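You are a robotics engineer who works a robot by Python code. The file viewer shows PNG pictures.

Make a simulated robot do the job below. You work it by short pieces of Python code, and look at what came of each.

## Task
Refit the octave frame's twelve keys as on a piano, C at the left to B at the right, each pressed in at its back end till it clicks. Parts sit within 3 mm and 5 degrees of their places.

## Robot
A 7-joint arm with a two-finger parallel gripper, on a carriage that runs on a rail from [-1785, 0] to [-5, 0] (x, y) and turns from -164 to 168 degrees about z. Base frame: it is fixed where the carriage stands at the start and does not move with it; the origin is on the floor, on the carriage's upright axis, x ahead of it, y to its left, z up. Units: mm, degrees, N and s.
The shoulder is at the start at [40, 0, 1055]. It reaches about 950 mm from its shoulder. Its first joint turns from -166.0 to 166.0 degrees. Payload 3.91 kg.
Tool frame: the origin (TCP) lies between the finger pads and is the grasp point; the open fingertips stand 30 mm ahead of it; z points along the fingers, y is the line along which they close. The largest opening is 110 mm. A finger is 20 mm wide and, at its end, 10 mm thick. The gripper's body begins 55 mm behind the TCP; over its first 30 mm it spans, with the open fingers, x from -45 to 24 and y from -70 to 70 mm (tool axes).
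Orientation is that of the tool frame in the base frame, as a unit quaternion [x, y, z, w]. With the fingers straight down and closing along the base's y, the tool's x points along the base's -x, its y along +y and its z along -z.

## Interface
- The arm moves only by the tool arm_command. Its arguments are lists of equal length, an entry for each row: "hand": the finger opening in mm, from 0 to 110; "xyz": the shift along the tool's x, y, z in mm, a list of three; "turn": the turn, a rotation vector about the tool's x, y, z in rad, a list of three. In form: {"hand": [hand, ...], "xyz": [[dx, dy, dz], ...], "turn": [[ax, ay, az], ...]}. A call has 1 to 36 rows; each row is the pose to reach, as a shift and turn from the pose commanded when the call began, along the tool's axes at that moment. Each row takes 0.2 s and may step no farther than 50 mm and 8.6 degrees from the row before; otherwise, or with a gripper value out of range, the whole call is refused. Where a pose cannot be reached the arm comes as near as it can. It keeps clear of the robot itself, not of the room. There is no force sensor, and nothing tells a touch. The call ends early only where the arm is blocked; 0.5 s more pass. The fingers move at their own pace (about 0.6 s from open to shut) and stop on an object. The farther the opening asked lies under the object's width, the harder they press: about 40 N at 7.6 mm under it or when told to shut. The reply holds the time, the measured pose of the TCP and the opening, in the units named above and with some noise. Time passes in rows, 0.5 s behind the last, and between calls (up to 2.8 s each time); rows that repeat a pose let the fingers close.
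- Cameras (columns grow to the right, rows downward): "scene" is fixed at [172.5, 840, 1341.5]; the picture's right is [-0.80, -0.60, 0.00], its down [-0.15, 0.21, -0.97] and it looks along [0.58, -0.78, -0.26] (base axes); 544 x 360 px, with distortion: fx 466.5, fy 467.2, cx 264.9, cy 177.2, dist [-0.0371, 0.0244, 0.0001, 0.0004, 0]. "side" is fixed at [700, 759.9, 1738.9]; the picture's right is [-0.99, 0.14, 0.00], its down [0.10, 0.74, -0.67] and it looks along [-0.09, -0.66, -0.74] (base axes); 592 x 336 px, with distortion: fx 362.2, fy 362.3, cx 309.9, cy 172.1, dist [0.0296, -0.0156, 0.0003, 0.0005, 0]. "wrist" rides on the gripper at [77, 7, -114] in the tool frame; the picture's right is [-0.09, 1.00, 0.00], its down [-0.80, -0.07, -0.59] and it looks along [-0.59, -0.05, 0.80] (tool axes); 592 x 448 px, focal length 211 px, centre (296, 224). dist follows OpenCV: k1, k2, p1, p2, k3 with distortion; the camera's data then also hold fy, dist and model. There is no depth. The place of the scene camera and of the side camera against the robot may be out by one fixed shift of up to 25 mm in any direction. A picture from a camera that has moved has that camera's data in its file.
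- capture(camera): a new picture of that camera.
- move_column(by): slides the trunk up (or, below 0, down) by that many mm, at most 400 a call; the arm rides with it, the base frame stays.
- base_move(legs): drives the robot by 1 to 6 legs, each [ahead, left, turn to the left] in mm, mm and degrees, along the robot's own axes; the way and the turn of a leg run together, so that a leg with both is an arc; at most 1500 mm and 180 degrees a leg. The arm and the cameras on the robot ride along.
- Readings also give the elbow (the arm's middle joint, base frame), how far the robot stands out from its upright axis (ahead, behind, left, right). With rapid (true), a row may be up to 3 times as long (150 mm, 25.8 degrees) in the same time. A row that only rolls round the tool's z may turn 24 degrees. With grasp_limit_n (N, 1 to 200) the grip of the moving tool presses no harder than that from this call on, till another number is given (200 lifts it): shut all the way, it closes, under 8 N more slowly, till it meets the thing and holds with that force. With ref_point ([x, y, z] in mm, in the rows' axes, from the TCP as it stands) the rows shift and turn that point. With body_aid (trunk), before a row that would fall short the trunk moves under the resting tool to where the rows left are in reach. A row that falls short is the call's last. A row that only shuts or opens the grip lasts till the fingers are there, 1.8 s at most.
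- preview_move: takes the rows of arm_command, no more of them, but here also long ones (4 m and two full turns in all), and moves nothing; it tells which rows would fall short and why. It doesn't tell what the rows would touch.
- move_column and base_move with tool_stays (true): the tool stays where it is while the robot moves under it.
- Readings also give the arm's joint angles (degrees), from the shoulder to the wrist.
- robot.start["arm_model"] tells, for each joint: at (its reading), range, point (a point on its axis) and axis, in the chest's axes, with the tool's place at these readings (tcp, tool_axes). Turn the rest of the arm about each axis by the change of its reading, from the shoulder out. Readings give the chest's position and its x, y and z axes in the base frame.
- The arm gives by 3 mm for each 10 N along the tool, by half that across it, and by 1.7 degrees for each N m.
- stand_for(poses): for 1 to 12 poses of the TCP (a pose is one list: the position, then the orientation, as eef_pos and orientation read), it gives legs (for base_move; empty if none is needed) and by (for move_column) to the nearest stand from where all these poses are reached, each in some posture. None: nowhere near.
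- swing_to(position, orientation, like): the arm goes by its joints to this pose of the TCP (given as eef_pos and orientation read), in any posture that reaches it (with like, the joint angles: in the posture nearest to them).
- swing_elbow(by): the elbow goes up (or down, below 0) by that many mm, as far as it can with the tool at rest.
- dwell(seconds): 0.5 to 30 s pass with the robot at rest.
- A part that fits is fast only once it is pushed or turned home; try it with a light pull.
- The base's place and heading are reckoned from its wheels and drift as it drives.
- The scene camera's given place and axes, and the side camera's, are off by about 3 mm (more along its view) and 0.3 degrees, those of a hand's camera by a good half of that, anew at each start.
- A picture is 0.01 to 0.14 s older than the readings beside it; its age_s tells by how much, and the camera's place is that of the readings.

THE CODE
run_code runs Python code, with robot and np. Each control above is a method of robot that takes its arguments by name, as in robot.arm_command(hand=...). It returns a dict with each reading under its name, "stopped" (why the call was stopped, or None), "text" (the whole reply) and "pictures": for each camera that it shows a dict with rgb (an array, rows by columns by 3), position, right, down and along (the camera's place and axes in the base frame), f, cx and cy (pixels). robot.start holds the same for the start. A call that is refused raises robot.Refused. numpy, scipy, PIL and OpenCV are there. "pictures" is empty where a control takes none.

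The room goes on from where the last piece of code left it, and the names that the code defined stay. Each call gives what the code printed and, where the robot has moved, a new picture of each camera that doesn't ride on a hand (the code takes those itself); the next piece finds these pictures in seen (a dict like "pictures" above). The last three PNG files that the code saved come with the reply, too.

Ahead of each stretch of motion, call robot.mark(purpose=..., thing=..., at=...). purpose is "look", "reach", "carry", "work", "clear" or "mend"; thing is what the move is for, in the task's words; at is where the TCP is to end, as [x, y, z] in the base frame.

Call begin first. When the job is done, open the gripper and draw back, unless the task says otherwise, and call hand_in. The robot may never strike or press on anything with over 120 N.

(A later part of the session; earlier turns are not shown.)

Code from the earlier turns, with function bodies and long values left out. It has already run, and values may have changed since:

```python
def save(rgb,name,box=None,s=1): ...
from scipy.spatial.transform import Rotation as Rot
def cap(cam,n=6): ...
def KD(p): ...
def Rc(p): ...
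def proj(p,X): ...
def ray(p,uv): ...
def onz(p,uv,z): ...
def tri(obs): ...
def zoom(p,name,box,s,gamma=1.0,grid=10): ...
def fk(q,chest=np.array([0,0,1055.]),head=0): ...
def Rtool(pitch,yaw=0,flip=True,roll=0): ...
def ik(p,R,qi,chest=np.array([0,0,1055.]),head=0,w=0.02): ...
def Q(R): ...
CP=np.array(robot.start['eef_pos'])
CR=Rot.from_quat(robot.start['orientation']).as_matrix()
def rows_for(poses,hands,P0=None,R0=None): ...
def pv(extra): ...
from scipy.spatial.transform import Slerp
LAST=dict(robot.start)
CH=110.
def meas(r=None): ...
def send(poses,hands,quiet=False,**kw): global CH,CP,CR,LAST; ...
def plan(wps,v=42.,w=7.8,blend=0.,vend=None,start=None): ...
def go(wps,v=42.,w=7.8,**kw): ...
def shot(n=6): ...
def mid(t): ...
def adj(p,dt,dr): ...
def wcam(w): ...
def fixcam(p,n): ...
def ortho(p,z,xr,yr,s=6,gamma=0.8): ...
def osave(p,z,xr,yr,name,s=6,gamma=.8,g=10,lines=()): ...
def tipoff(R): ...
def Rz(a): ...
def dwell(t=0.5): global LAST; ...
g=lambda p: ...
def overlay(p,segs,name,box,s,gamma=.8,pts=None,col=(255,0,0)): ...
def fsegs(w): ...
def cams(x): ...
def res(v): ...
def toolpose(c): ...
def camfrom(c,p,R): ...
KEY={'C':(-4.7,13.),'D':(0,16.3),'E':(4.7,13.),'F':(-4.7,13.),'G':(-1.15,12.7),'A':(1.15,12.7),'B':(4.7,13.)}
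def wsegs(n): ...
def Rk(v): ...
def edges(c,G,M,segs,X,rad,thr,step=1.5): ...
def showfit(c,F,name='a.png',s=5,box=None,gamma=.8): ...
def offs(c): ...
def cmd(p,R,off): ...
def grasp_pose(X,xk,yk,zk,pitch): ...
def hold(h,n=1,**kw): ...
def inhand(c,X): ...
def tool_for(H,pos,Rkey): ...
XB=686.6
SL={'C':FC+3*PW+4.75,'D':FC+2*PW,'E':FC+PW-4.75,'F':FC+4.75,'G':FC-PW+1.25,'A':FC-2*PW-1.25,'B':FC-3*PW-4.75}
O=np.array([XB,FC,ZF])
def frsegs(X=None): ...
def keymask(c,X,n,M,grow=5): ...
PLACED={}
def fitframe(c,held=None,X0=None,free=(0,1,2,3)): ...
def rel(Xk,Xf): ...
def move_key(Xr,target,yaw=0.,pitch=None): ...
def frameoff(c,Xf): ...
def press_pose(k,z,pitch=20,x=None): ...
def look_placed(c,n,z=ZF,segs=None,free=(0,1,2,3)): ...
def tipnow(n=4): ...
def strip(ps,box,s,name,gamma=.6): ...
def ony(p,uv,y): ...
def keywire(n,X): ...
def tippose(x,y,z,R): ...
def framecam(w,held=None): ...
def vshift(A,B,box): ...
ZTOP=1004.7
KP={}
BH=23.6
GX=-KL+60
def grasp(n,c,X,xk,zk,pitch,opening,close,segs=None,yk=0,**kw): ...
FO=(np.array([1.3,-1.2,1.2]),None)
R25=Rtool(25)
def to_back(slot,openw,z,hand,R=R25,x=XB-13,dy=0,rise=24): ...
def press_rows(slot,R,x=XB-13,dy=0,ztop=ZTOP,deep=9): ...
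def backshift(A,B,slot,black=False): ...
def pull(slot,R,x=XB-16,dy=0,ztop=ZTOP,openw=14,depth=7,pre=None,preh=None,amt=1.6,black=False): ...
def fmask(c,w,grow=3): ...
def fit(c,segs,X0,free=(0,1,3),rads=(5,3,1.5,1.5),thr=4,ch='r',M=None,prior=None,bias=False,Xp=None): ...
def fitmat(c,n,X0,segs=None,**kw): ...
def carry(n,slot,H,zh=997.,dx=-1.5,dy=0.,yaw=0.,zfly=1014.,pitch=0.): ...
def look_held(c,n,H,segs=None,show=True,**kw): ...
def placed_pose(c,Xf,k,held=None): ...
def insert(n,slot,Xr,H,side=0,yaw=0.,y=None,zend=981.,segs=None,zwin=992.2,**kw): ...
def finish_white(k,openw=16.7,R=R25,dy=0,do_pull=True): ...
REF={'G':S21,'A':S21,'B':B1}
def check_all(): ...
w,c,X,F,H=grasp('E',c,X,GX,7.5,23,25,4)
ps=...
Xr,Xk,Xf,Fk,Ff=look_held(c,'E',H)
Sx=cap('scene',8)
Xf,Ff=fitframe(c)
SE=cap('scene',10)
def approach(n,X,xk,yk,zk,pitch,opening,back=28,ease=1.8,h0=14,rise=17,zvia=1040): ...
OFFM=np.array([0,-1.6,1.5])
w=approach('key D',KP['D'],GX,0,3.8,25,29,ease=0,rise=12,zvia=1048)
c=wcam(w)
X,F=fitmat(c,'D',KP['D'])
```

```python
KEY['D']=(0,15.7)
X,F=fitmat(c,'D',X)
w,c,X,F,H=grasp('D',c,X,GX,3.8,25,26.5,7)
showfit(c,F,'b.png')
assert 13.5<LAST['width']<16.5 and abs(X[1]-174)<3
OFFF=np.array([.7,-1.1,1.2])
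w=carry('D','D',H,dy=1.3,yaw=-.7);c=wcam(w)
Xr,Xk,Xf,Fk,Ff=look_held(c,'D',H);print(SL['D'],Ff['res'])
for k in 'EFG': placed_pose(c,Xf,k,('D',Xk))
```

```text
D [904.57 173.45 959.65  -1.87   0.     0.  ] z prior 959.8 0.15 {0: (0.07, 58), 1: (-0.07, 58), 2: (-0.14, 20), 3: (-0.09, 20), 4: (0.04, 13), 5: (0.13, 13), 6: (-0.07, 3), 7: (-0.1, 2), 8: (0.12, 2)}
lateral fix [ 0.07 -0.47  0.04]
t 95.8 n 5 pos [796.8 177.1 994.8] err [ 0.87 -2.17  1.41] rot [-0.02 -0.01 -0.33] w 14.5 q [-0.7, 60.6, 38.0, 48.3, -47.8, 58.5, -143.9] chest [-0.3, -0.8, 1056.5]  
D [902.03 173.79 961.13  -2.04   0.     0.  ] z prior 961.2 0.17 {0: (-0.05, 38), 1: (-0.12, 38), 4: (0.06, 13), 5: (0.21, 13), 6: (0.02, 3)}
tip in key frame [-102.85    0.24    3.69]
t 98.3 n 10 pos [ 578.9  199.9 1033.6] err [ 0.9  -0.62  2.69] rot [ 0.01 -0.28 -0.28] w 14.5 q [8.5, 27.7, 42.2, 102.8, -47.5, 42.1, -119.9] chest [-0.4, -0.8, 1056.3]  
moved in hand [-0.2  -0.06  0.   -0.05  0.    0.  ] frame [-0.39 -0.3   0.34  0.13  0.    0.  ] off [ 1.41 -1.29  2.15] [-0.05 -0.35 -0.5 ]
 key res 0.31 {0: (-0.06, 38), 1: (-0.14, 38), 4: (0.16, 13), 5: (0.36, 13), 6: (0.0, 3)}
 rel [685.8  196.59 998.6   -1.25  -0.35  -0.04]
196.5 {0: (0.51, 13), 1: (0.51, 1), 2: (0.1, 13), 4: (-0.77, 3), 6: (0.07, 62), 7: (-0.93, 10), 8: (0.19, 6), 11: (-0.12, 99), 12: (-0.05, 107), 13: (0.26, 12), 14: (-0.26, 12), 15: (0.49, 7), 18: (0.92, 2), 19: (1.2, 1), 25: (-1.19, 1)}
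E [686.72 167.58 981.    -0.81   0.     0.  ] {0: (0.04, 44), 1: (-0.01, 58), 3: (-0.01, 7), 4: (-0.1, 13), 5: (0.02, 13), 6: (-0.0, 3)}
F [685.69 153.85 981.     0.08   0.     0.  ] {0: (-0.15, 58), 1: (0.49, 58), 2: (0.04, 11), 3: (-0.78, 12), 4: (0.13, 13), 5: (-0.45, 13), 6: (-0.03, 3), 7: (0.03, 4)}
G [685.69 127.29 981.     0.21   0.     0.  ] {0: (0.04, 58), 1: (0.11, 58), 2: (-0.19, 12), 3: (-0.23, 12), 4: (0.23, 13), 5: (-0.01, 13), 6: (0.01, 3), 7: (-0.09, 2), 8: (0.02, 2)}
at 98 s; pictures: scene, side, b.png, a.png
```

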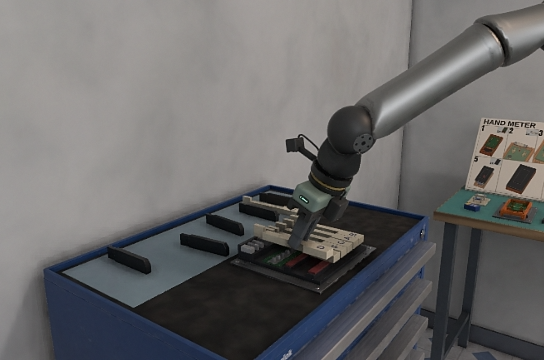

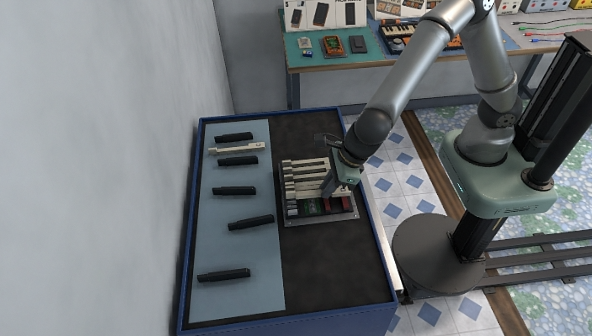

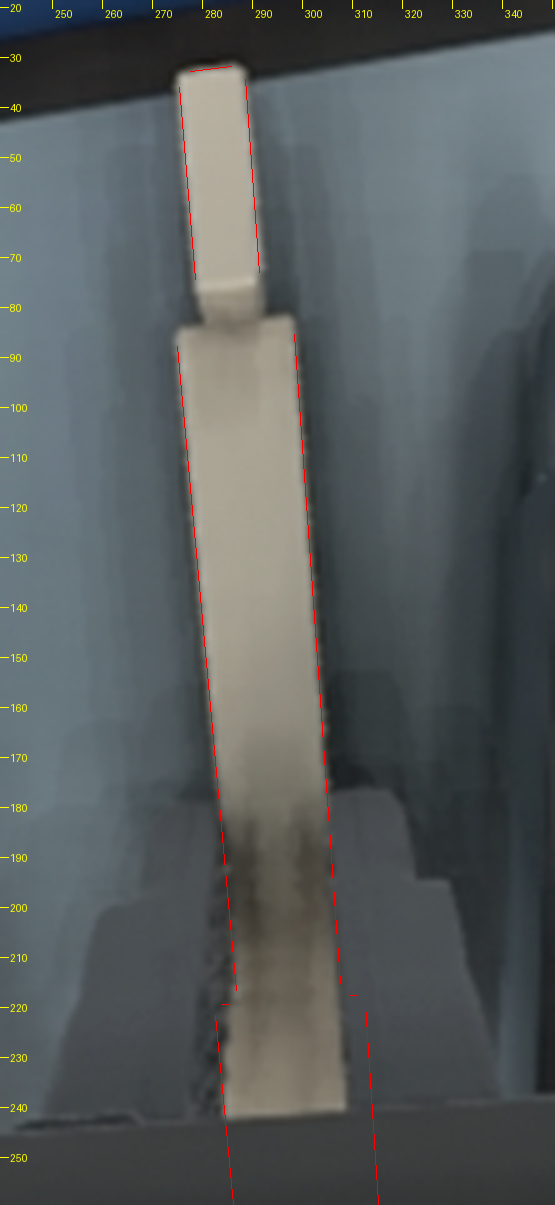

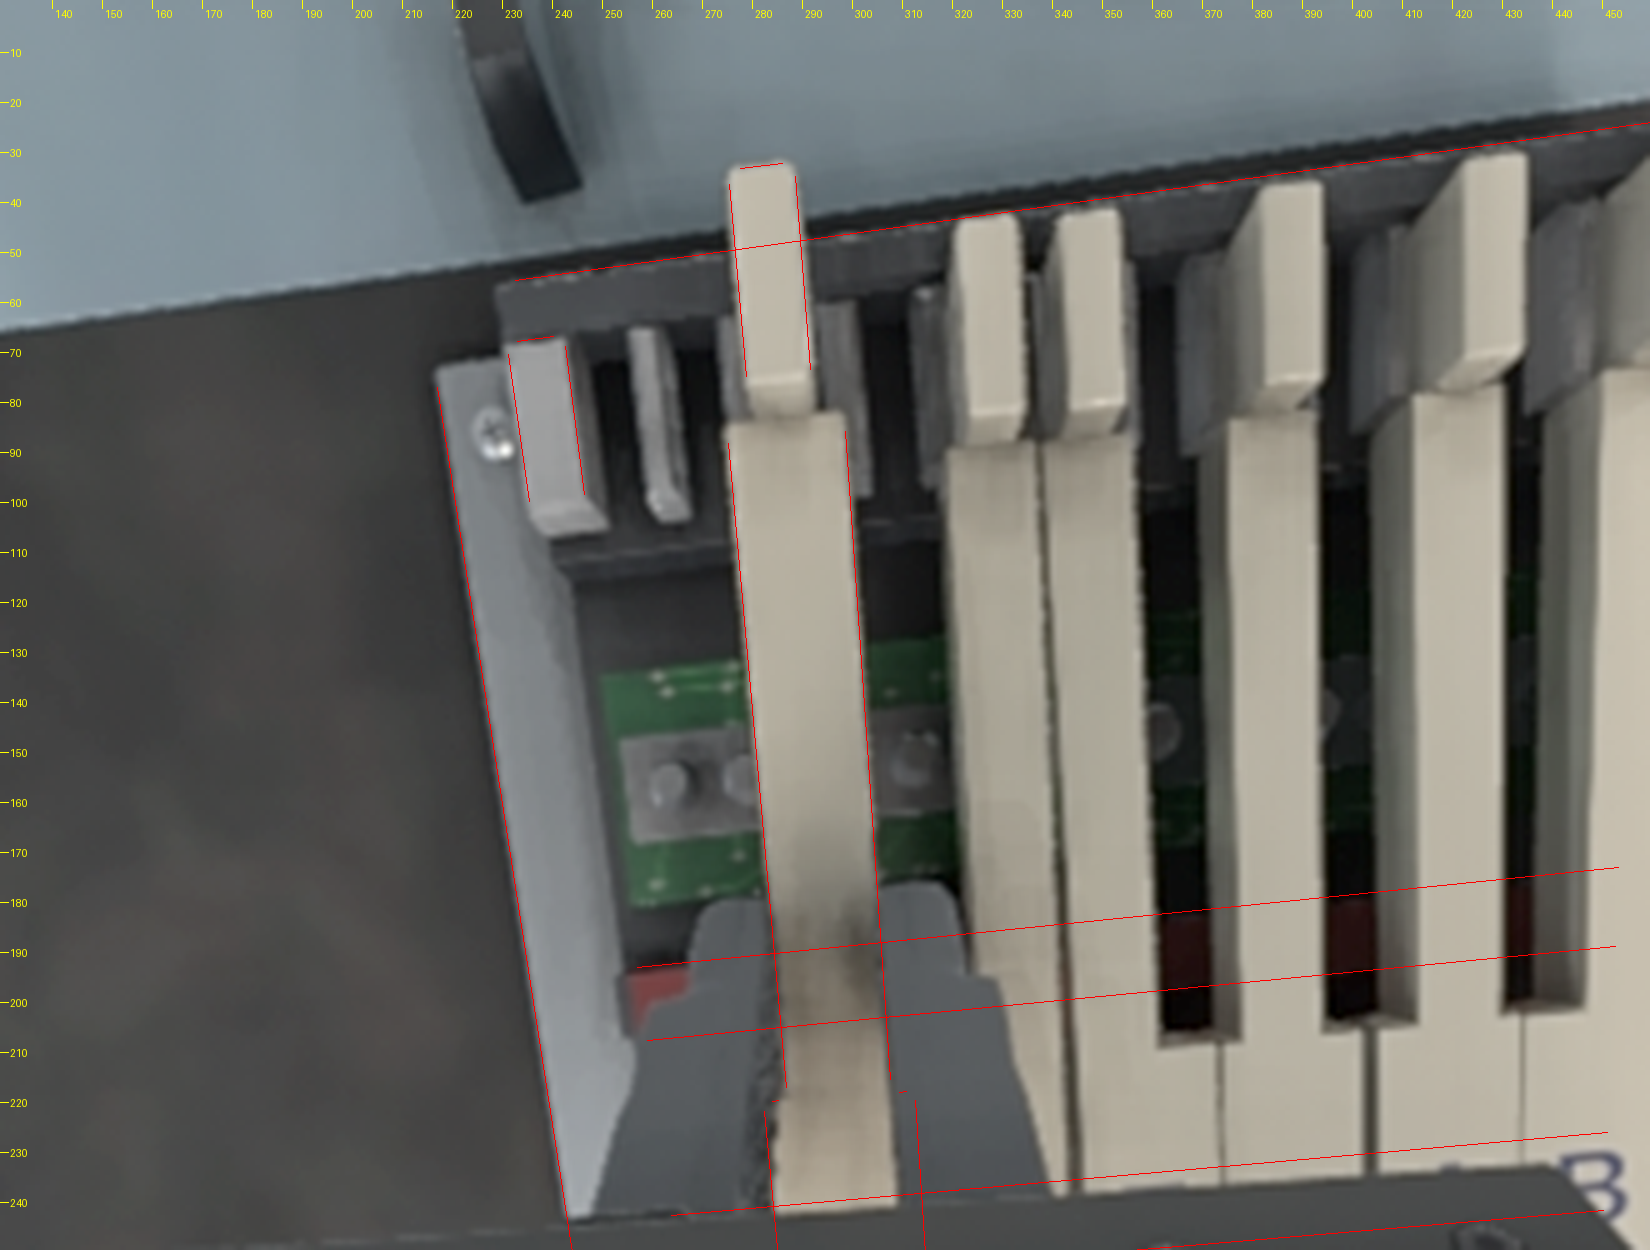

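```python
y=196.5
ps=[move_key(Xr,[685.2,y+.3,995.5],-1.1,0),move_key(Xr,[685.2,y+.3,992.2],-1.1,0),move_key(Xr,[685.3,y,991.8],-.2,0),
    move_key(Xr,[685.4,y,986],.35,0),move_key(Xr,[686.,y,981.2],.05,0)]
send(ps,[CH]*5)
w=shot(6);c=wcam(w);Xr,Xk,Xf,Fk,Ff=look_held(c,'D',H)
for k in 'EFG': placed_pose(c,Xf,k,('D',Xk))
```

```text
t 99.6 n 5 pos [ 578.7  196.  1017.2] err [ 0.37 -1.99  3.03] rot [ 0.18 -0.16 -0.24] w 14.5 q [8.8, 28.7, 41.6, 104.1, -48.7, 39.8, -120.1] chest [-0.5, -0.9, 1056.4]  
moved in hand [-0.   -0.1   0.   -0.07  0.    0.  ] frame [ 0.83 -0.43 -0.94  0.15  0.    0.  ] off [-0.91 -1.87  3.33] [ 0.11 -0.37 -0.34]
 key res 0.29 {0: (-0.02, 38), 1: (-0.07, 38), 4: (0.02, 13), 5: (0.13, 13), 6: (0.03, 3)}
 rel [683.86 196.24 982.42   0.18  -0.02   0.12]
E [685.07 167.91 981.     0.09   0.     0.  ] {0: (-0.11, 44), 1: (-0.03, 58), 3: (0.0, 6), 4: (0.02, 12), 5: (0.1, 13), 6: (0.05, 3)}
F [684.23 153.88 981.     0.24   0.     0.  ] {0: (-0.16, 58), 1: (0.49, 58), 2: (0.01, 9), 3: (-1.15, 9), 4: (0.26, 12), 5: (-0.32, 13), 6: (0.23, 3), 7: (-0.17, 4)}
G [686.28 127.23 981.     0.19   0.     0.  ] {0: (-0.02, 58), 1: (0.1, 58), 2: (-0.1, 10), 3: (-0.19, 10), 4: (0.2, 12), 5: (0.04, 12), 8: (0.0, 1)}
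at 100 s; pictures: scene, side, a.png
```

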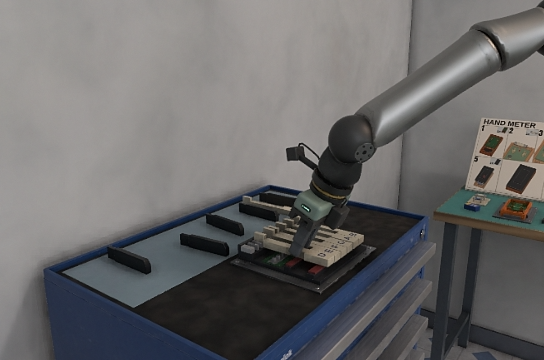

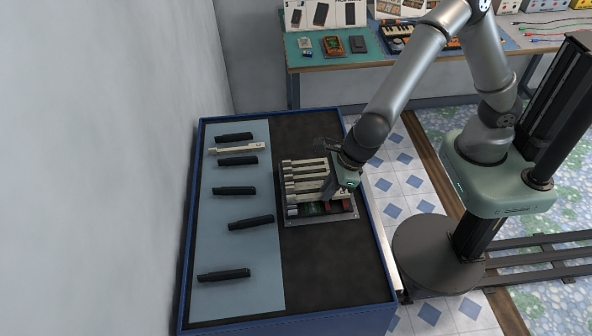

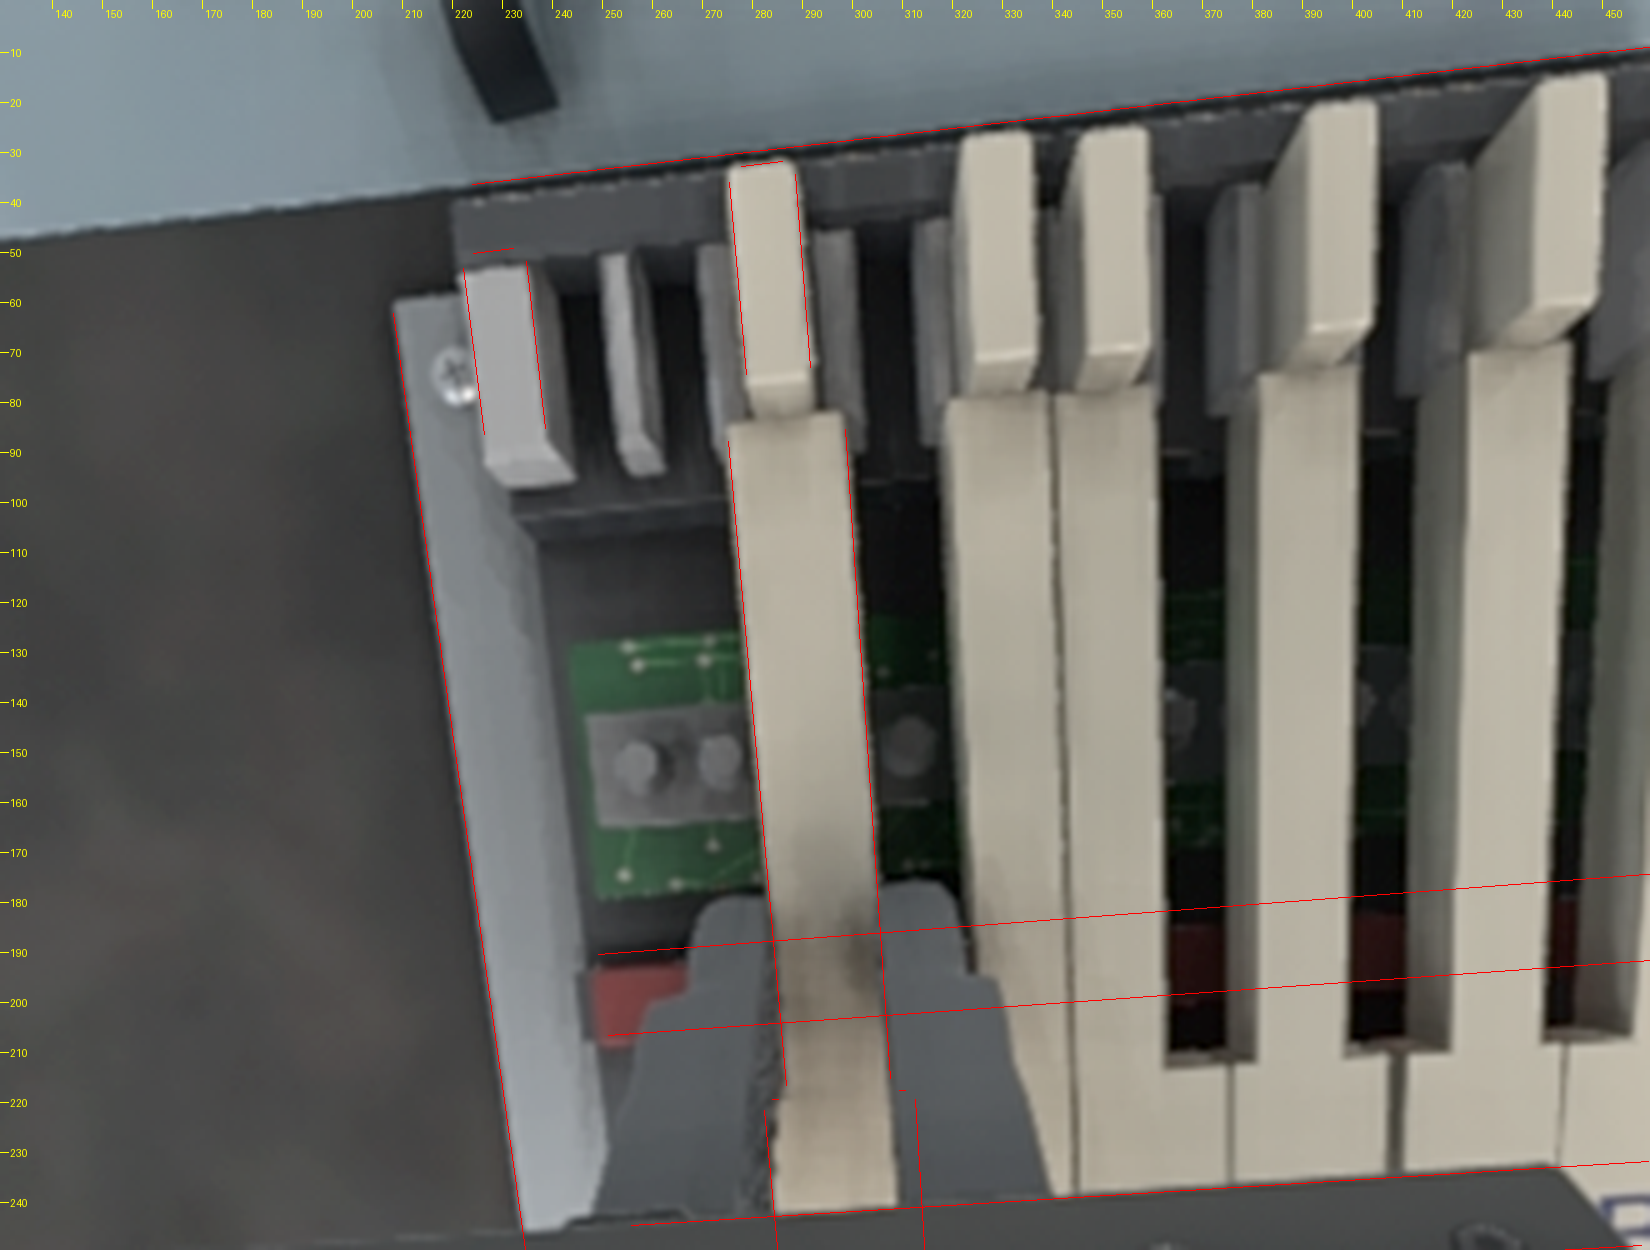

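```python
SL['E']=168.;SL['D']=196.3
PLACED['D']=np.array([XB-.6,SL['D'],981,0,0,0])
A1=cap('scene',10);R=R25;x=XB-13
p1,h1=to_back('E',19.5,ZTOP+6,0,R=R,dy=2.5)
robot.mark(purpose='work',thing='back ends of keys E and D',at=[float(v) for v in tippose(x,SL['D'],ZTOP,R)[0]])
p2=press_rows('E',R,dy=2.5)+[tippose(x,183,ZTOP+7,R),tippose(x,SL['D'],ZTOP+5,R)]+press_rows('D',R)
send(p1+p2,h1+[0]*len(p2),grasp_limit_n=200)
B1=cap('scene',10);print('drop px D',backshift(A1,B1,'D'),'E',backshift(A1,B1,'E'));REF['D']=B1;REF['E']=B1
def blockshift(A,B,slot):
    cs=fixcam(A,'S');y=SL[slot];uv=proj(cs,[(x,y+d,1004.7) for x in(664,686) for d in(-4,4)])
    lo=np.floor(uv.min(0)-[0,1]).astype(int);hi=np.ceil(uv.max(0)+[0,1.5]).astype(int)
    return round(float(vshift(A,B,(lo[0],lo[1],hi[0],hi[1]))),2)
A2,B2=pull('D',CR)
w=shot(6);zoom(w,'b.png',(200,150,460,250),6,.6)
strip([A1,B1],(240,205,320,260),10,'a.png')
```

```text
t 104.7 n 20 pos [ 668.6  195.6 1041.6] err [-0.08 -1.9   2.68] rot [-0.09 -0.07 -0.14] w 0.0 q [7.2, 39.2, 42.3, 83.7, -48.0, 49.6, -129.8] chest [1.1, -0.8, 1055.2]  
drop px D 0.33 E 0.28
t 107.0 n 4 pos [ 666.9  196.6 1030.1] err [ 1.22 -0.9   2.18] rot [ 0.02 -0.07 -0.11] w 7.0 q [7.1, 39.4, 41.7, 85.1, -48.7, 48.2, -128.8] chest [1.0, -0.7, 1055.3]  
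PULL D hand rose 0.0 of 1.6 key shift px 0.01 w 7.6
at 108 s; pictures: scene, side, b.png, a.png
```

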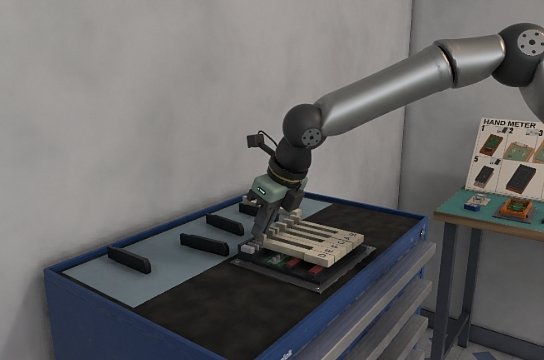

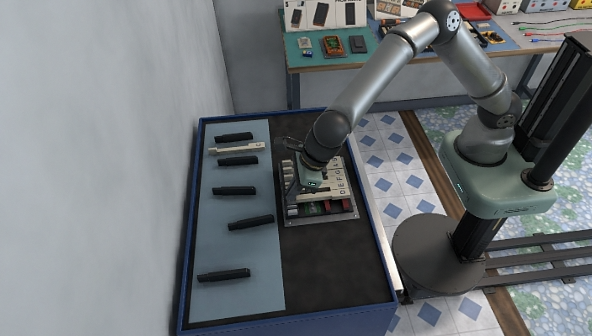

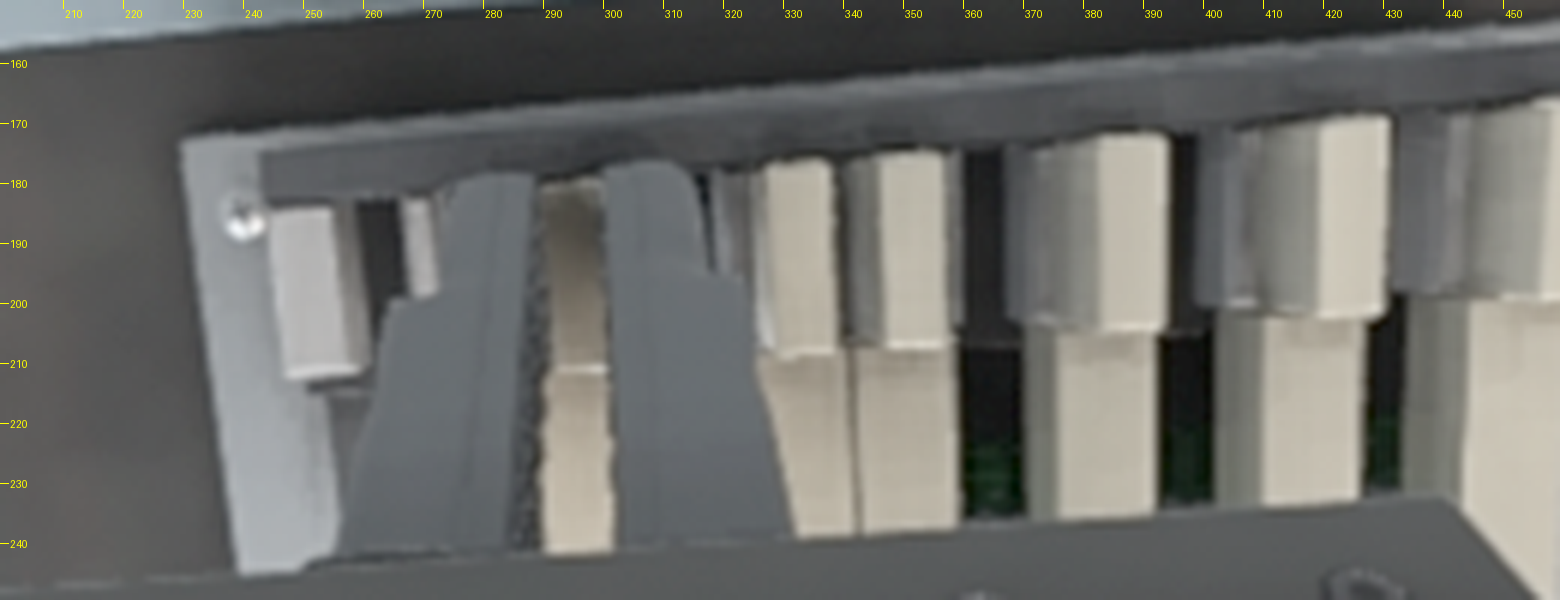

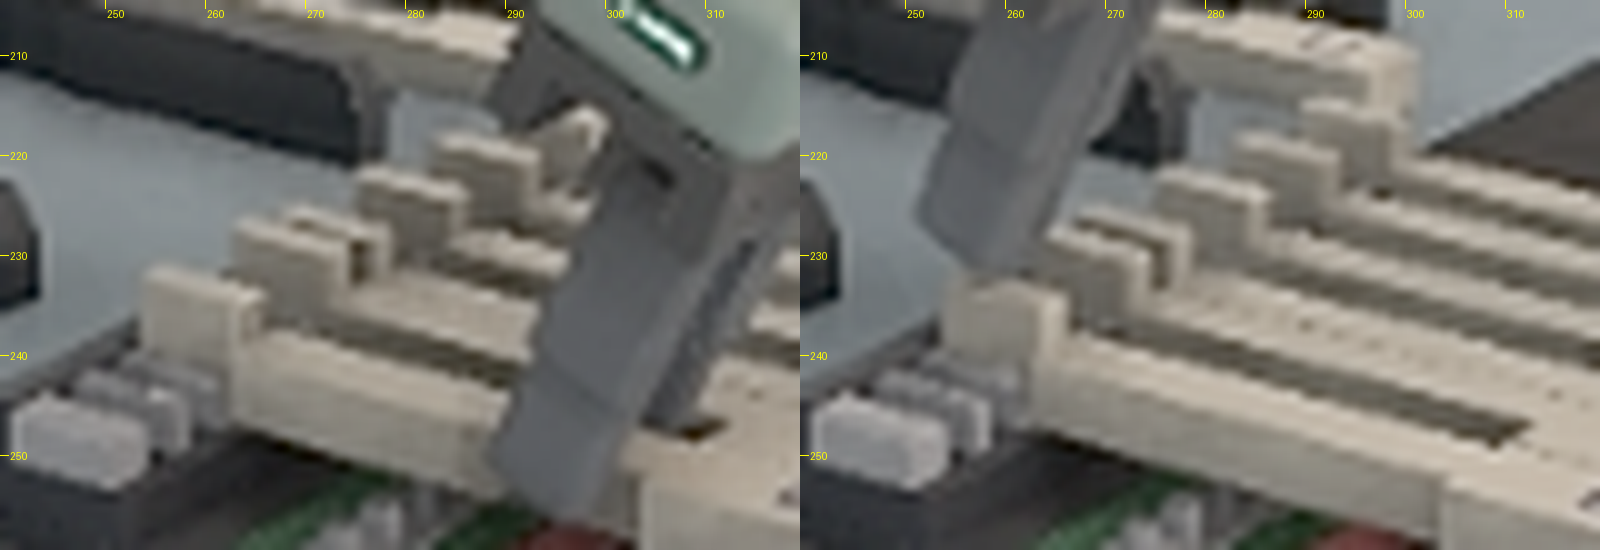

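```python
P0=CP-[0,0,1.8];Rx=Rtool(0,-90)
Ph=np.array([674.3,173,ZTOP+6+30])-FO[0]
robot.mark(purpose='work',thing='key E, light pull',at=[float(v) for v in Ph-[0,0,12]])
sl=Slerp([0,1],Rot.from_matrix([CR,Rx]))
p1,h1=plan([(P0+[2,-3,19],sl(.08).as_matrix(),16),(Ph+[0,0,4],sl(.8).as_matrix(),32),(Ph,Rx,32)],w=8.3,start=(P0+[0,0,10],CR,14))
p1=[(P0,CR),(P0,CR),(P0,CR),(P0+[0,0,10],CR)]+p1;h1=[0,0,14,14]+h1
print(min((p+R@np.array([a,b,30.]))[2] for (p,R),h in list(zip(p1,h1))[4:] for a in(-10,10) for b in(-h/2-10,h/2+10)))
print(robot.preview_move(**rows_for(p1,h1))['text'])
send(p1,h1)
w=shot(6);c=wcam(w);print(offs(c)[0],toolpose(c)[0])
osave(c,ZTOP,(640,710),(130,215),'a.png',12,.7,g=5)
zoom(w,'b.png',(200,100,400,250),7,.7)
```

```text
1009.5
every row is in reach
t 111.8 n 17 pos [ 673.7  173.3 1040.7] err [ 0.7 -0.9  1.2] rot [-0.16  0.16 -0.16] w 31.8 q [-1.8, 48.3, 28.5, 57.8, -21.5, 78.5, -63.7] chest [1.1, -0.8, 1055.3]  
[ 0.96 -1.04  2.06] [ 673.96  173.16 1041.56]
at 112 s; pictures: scene, side, a.png, b.png
```

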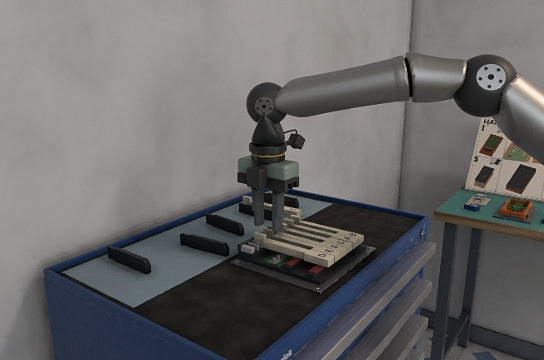

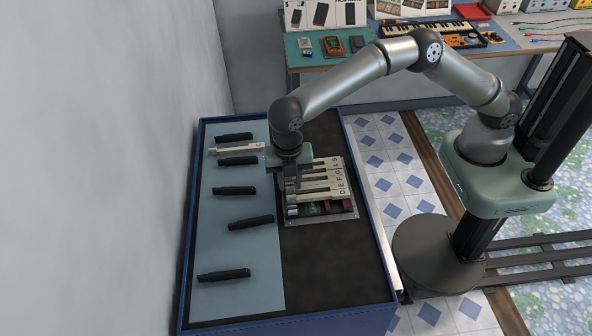

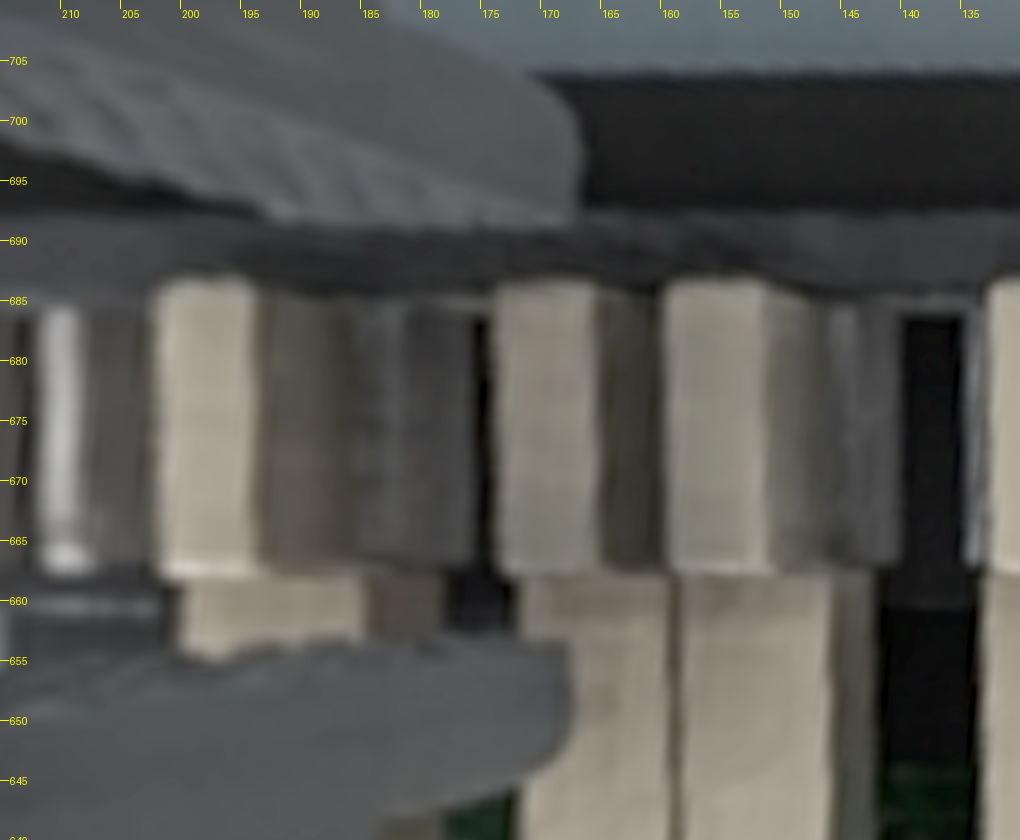

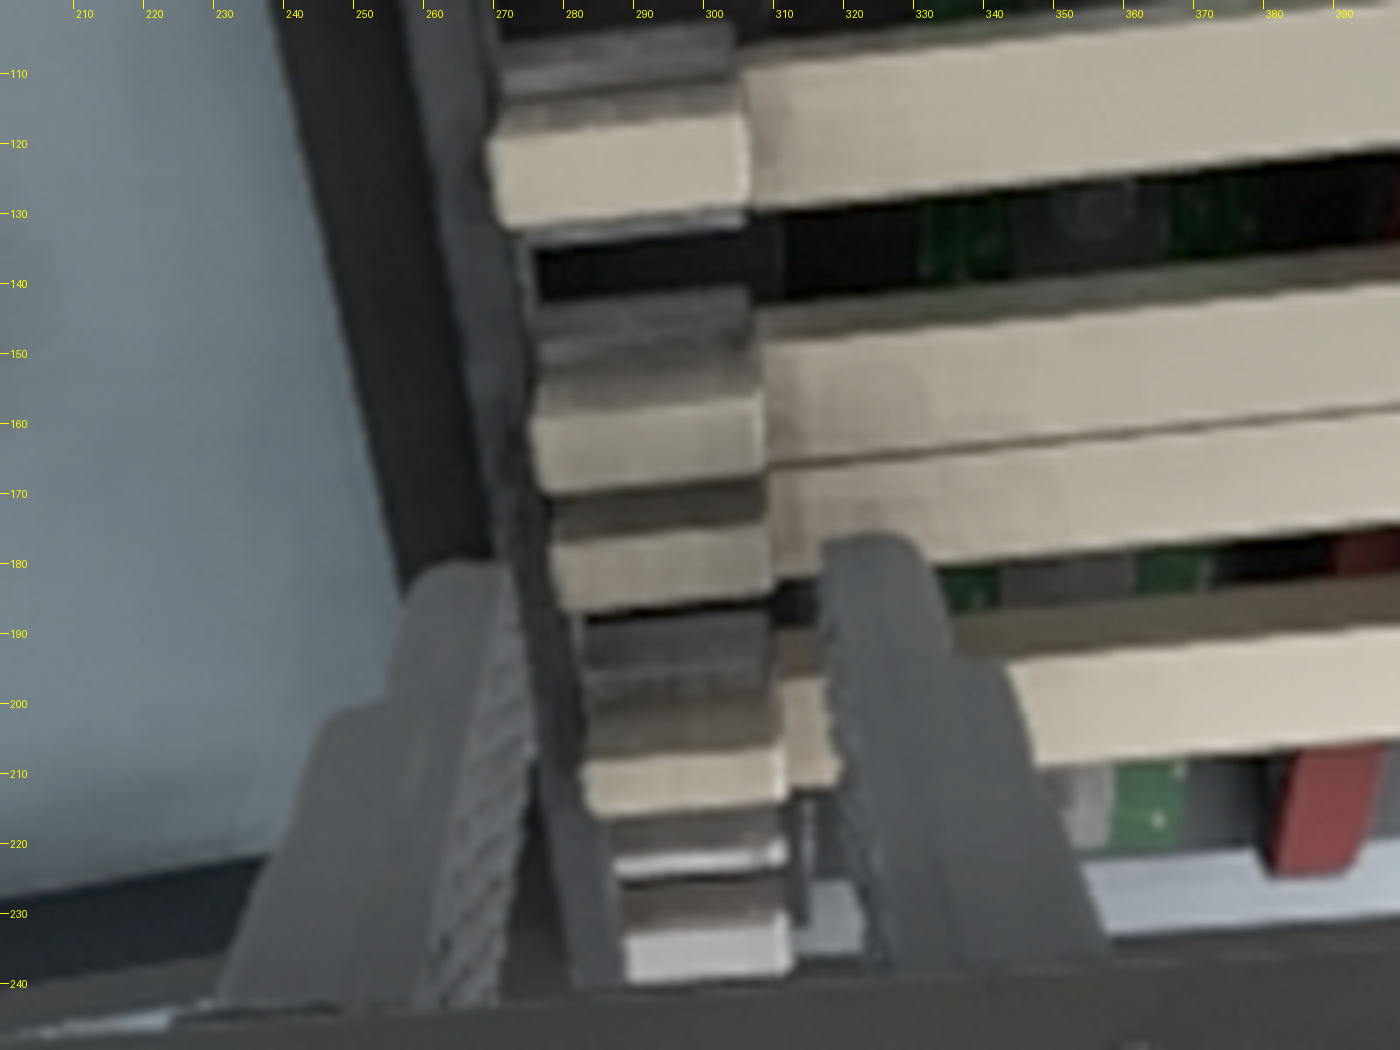

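```python
Pg=CP+[.4,.3,-12.5]
send([(CP+[.4,.3,-7],CR),(Pg,CR),(Pg,CR)],[32,32,10],grasp_limit_n=2)
a=meas()[0];A2=cap('scene',8)
send([(CP+[0,0,1.6],CR)],[10]);b=meas()[0];B2=cap('scene',8)
print('PULL E hand rose',b[2]-a[2],'key',backshift(A2,B2,'E'))
w=shot(4);zoom(w,'b.png',(220,130,380,250),7,.7)
```

```text
t 113.5 n 3 pos [ 674.1  172.  1027.9] err [ 0.7 -2.5  0.9] rot [ 0.   -0.16  0.08] w 23.6 q [-1.6, 48.6, 28.4, 59.2, -21.6, 76.7, -63.6] chest [1.3, -0.7, 1055.3]  
t 114.1 n 1 pos [ 674.2  172.  1027.9] err [ 0.8 -2.5 -0.7] rot [ 0.   -0.16  0.08] w 23.9 q [-1.7, 48.7, 28.3, 59.1, -21.6, 76.8, -63.6] chest [1.1, -0.8, 1055.2]  
PULL E hand rose 0.0 key -0.0
at 114 s; pictures: scene, side, b.png
```

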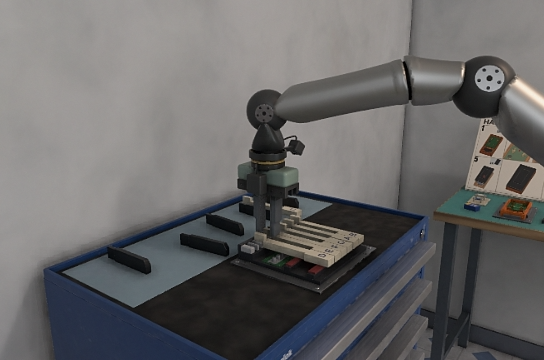

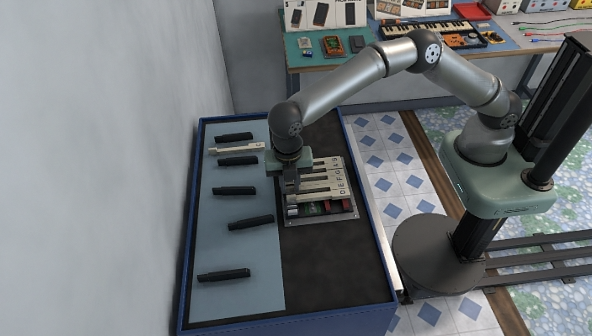

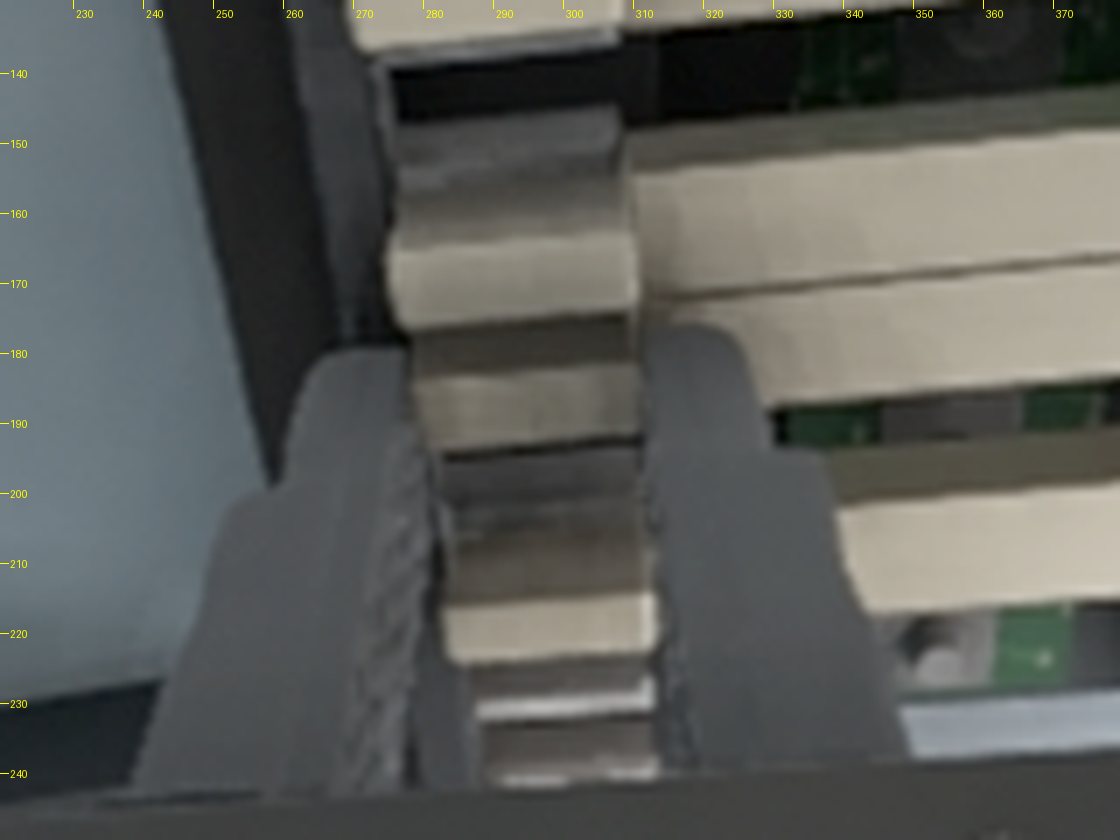

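```python
w=approach('key C',KP['C'],GX,0,3.8,25,26,h0=31,rise=22,zvia=1042);c=wcam(w);WC=w
X,F=fitmat(c,'C',KP['C']);print(offs(c)[0],np.degrees(Rot.from_matrix(offs(c)[1]).as_rotvec()));showfit(c,F,box=(170,0,420,250))
Sx=check_all()
```

```text
t 118.4 n 18 pos [ 777.2  -27.5 1019.9] err [ 0.6  -2.14  1.42] rot [ 0.07  0.04 -0.16] w 26.7 q [23.8, 52.5, 43.4, 63.8, -42.1, 51.7, -161.5] chest [1.1, -0.8, 1055.0]  
C [894.91 -25.78 959.37   0.97   0.     0.  ] z prior 959.4 0.32 {0: (0.07, 58), 1: (-0.01, 58), 2: (-0.06, 19), 4: (-0.04, 13), 5: (0.07, 13), 6: (0.01, 3)}
[ 0.67 -2.01  1.07] [ 0.23 -0.   -0.01]
vs pressed {'G': -0.07, 'A': -0.01, 'B': -0.02, 'F': 0.03, 'D': -0.02, 'E': 0.01}
at 118 s; pictures: scene, side, a.png
```

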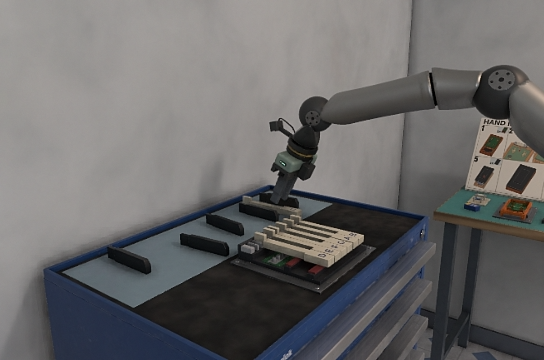

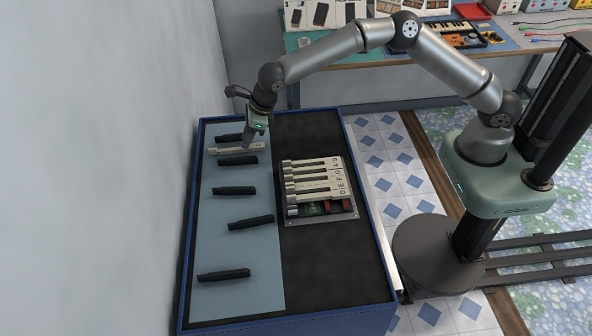

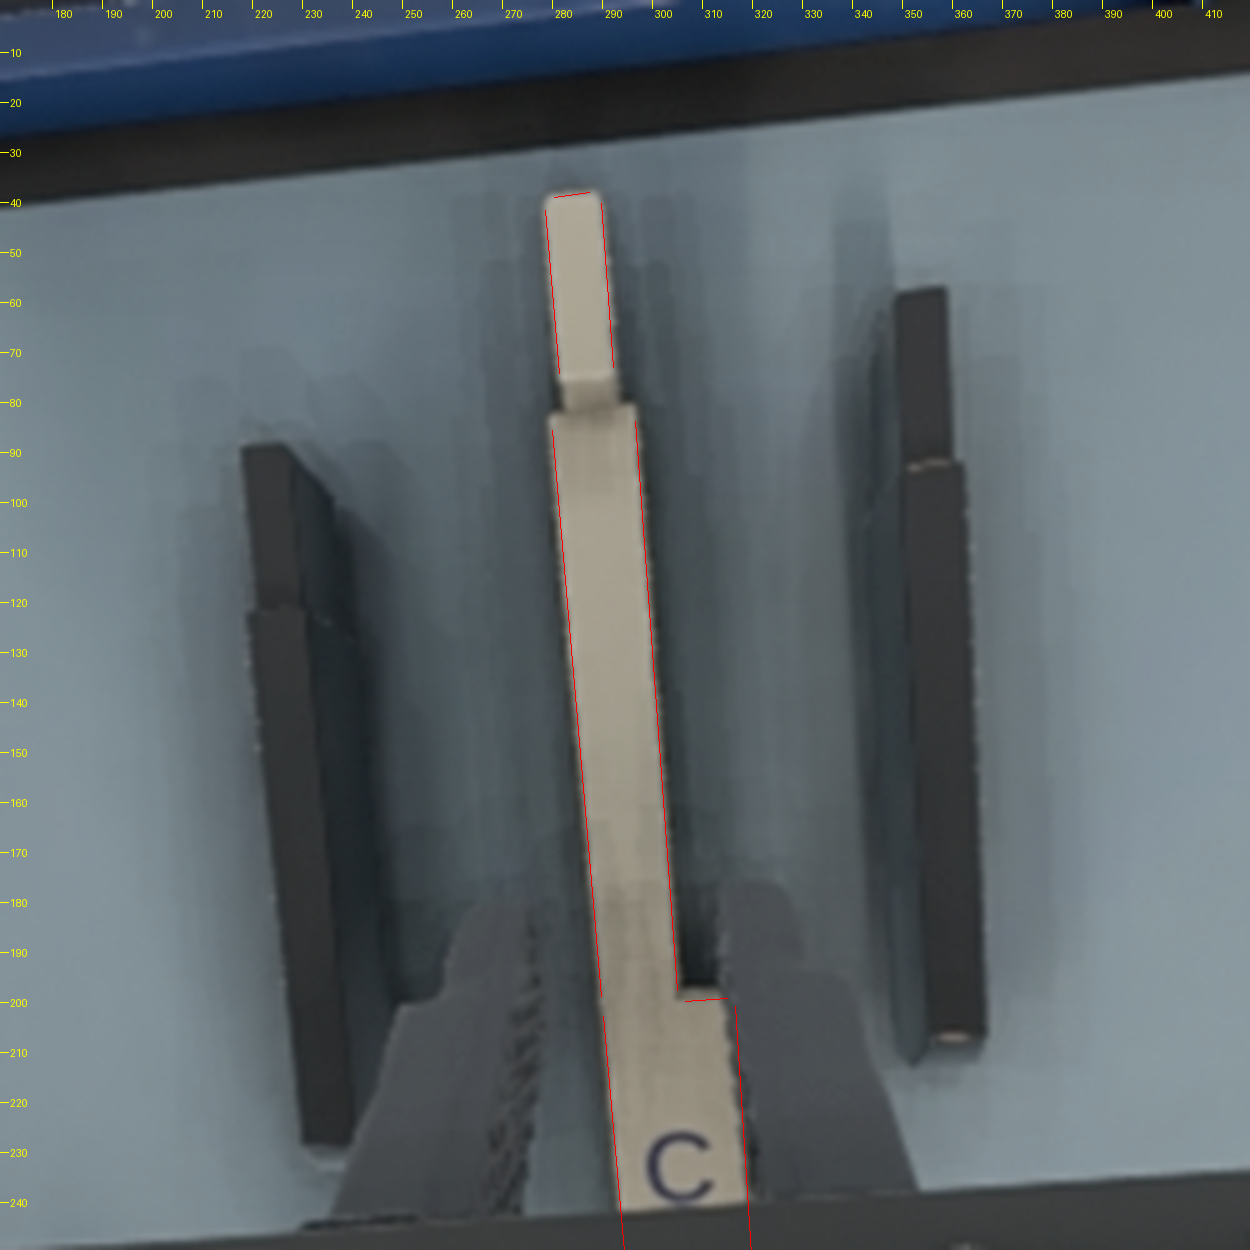

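```python
REFY={'G':127.2,'A':100.7,'B':74.1,'F':153.95,'E':167.9,'D':196.3}
def fitframe(c,held=None,X0=None,free=(0,1,2,3)):
    M1=fmask(c,c['w'])
    if held:M1=keymask(c,held[1],held[0],M1)
    M=M1.copy()
    for k,X in PLACED.items():M=keymask(c,X,k,M)
    S=[]
    for i,sg in enumerate(frsegs()):
        if i in(6,7,8,9,10,4,5):continue
        a,b,n,pol=sg;L=np.linalg.norm(b-a);t=np.linspace(0,1,max(3,int(L/2)));P=a+(b-a)*t[:,None]
        uv=proj(c,P+O).round().astype(int);ok=[(0<=u<592 and 0<=v<448 and not M[v,u]) for u,v in uv]
        idx=np.nonzero(ok)[0]
        if len(idx)>=3 and idx[-1]-idx[0]+1==len(idx):S.append((P[idx[0]],P[idx[-1]],n,pol))
    zt=981+BH
    for k,y in REFY.items():
        for a,b,n in(((684.3,y+4.1,zt),(664,y+4.1,zt),(0,1,0)),((684.3,y-4.1,zt),(664,y-4.1,zt),(0,-1,0)),((685.8,y+2.8,zt),(685.8,y-2.8,zt),(1,0,0)),((685.8,y+2.1,zt),(685.8,y-2.1,zt),(1,0,0))):
            S.append((np.array(a)-O,np.array(b)-O,np.array(n,float),-1))
    return fit(c,S,np.r_[O,0,0,0] if X0 is None else X0,free=free,rads=(3.5,2.5,1.5,1.2),M=M1,thr=3)
w,c,X,F,H=grasp('C',c,X,GX,3.8,25,25,4)
showfit(c,F,'b.png')
assert 11<LAST['width']<13.5 and abs(X[1]+25)<3
w=carry('C','C',H,dy=1.,yaw=0.);c=wcam(w)
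Xr,Xk,Xf,Fk,Ff=look_held(c,'C',H);print(SL['C'],Ff['res'])
overlay(c,Ff['segs']+Fk['segs'],'a.png',(200,0,530,250),5,.7)
for k in 'DEF': placed_pose(c,Xf,k,('C',Xk))
```

```text
lateral fix [-0.74 -0.32 -0.35]
t 120.0 n 5 pos [788.5 -26.1 994.5] err [ 1.16 -0.52  0.98] rot [ 0.03 -0.3  -0.09] w 12.0 q [22.4, 55.2, 42.0, 62.1, -43.3, 50.0, -161.3] chest [1.0, -0.8, 1055.1]  
C [895.2  -25.5  960.67   1.03   0.     0.  ] z prior 960.7 0.28 {0: (0.06, 38), 1: (-0.06, 39), 2: (-0.14, 3), 4: (-0.06, 13), 5: (0.22, 13), 6: (-0.03, 3)}
tip in key frame [-103.36    0.36    3.82]
t 123.0 n 13 pos [ 577.   225.3 1033.5] err [-0.28 -2.09  2.48] rot [ 0.05 -0.04 -0.13] w 12.0 q [4.7, 28.7, 41.5, 100.9, -48.1, 43.5, -118.2] chest [1.0, -0.7, 1055.1]  
moved in hand [ 0.03 -0.08  0.   -0.05  0.    0.  ] frame [ 0.34  1.15 -0.49  0.25  0.    0.  ] off [ 0.62 -1.11  1.75] [ 0.03 -0.04 -0.23]
 key res 0.4 {0: (0.09, 38), 1: (-0.09, 39), 2: (-0.09, 3), 4: (-0.06, 13), 5: (0.19, 13), 6: (0.03, 3)}
 rel [685.07 225.3  997.63  -0.28  -0.04   0.03]
224.8 {0: (0.96, 13), 1: (-0.02, 70), 3: (1.15, 1), 4: (0.87, 1), 6: (-0.24, 13), 7: (-0.2, 13), 8: (-0.14, 3), 9: (-0.05, 2), 10: (-0.32, 13), 11: (-0.4, 13), 12: (0.01, 3), 13: (0.2, 2), 14: (-0.57, 12), 15: (-0.18, 13), 16: (-0.21, 3), 17: (-0.06, 2), 18: (-0.37, 13), 19: (-0.17, 13), 20: (-0.21, 3), 21: (0.07, 2), 22: (-0.2, 13), 23: (-0.26, 13), 24: (0.09, 3), 25: (0.15, 2), 26: (-0.51, 13), 27: (0.07, 13), 28: (-0.05, 3), 29: (0.19, 2)}
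D [685.8  196.13 981.     0.27   0.     0.  ] {0: (-0.11, 46), 1: (0.32, 58), 3: (-0.37, 12), 4: (-0.12, 13), 5: (-0.23, 13), 6: (-0.0, 3), 8: (0.01, 2)}
E [685.97 168.03 981.     0.46   0.     0.  ] {0: (0.09, 58), 1: (0.02, 58), 2: (-0.58, 12), 3: (-0.27, 12), 4: (0.23, 13), 5: (0.24, 13), 6: (0.09, 3), 7: (-0.19, 4)}
F [685.89 153.85 981.     0.32   0.     0.  ] {0: (-0.04, 58), 1: (0.29, 58), 2: (-0.15, 12), 3: (-0.92, 12), 4: (0.32, 13), 5: (-0.01, 13), 6: (0.06, 3), 7: (-0.11, 4)}
at 123 s; pictures: scene, side, b.png, a.png
```

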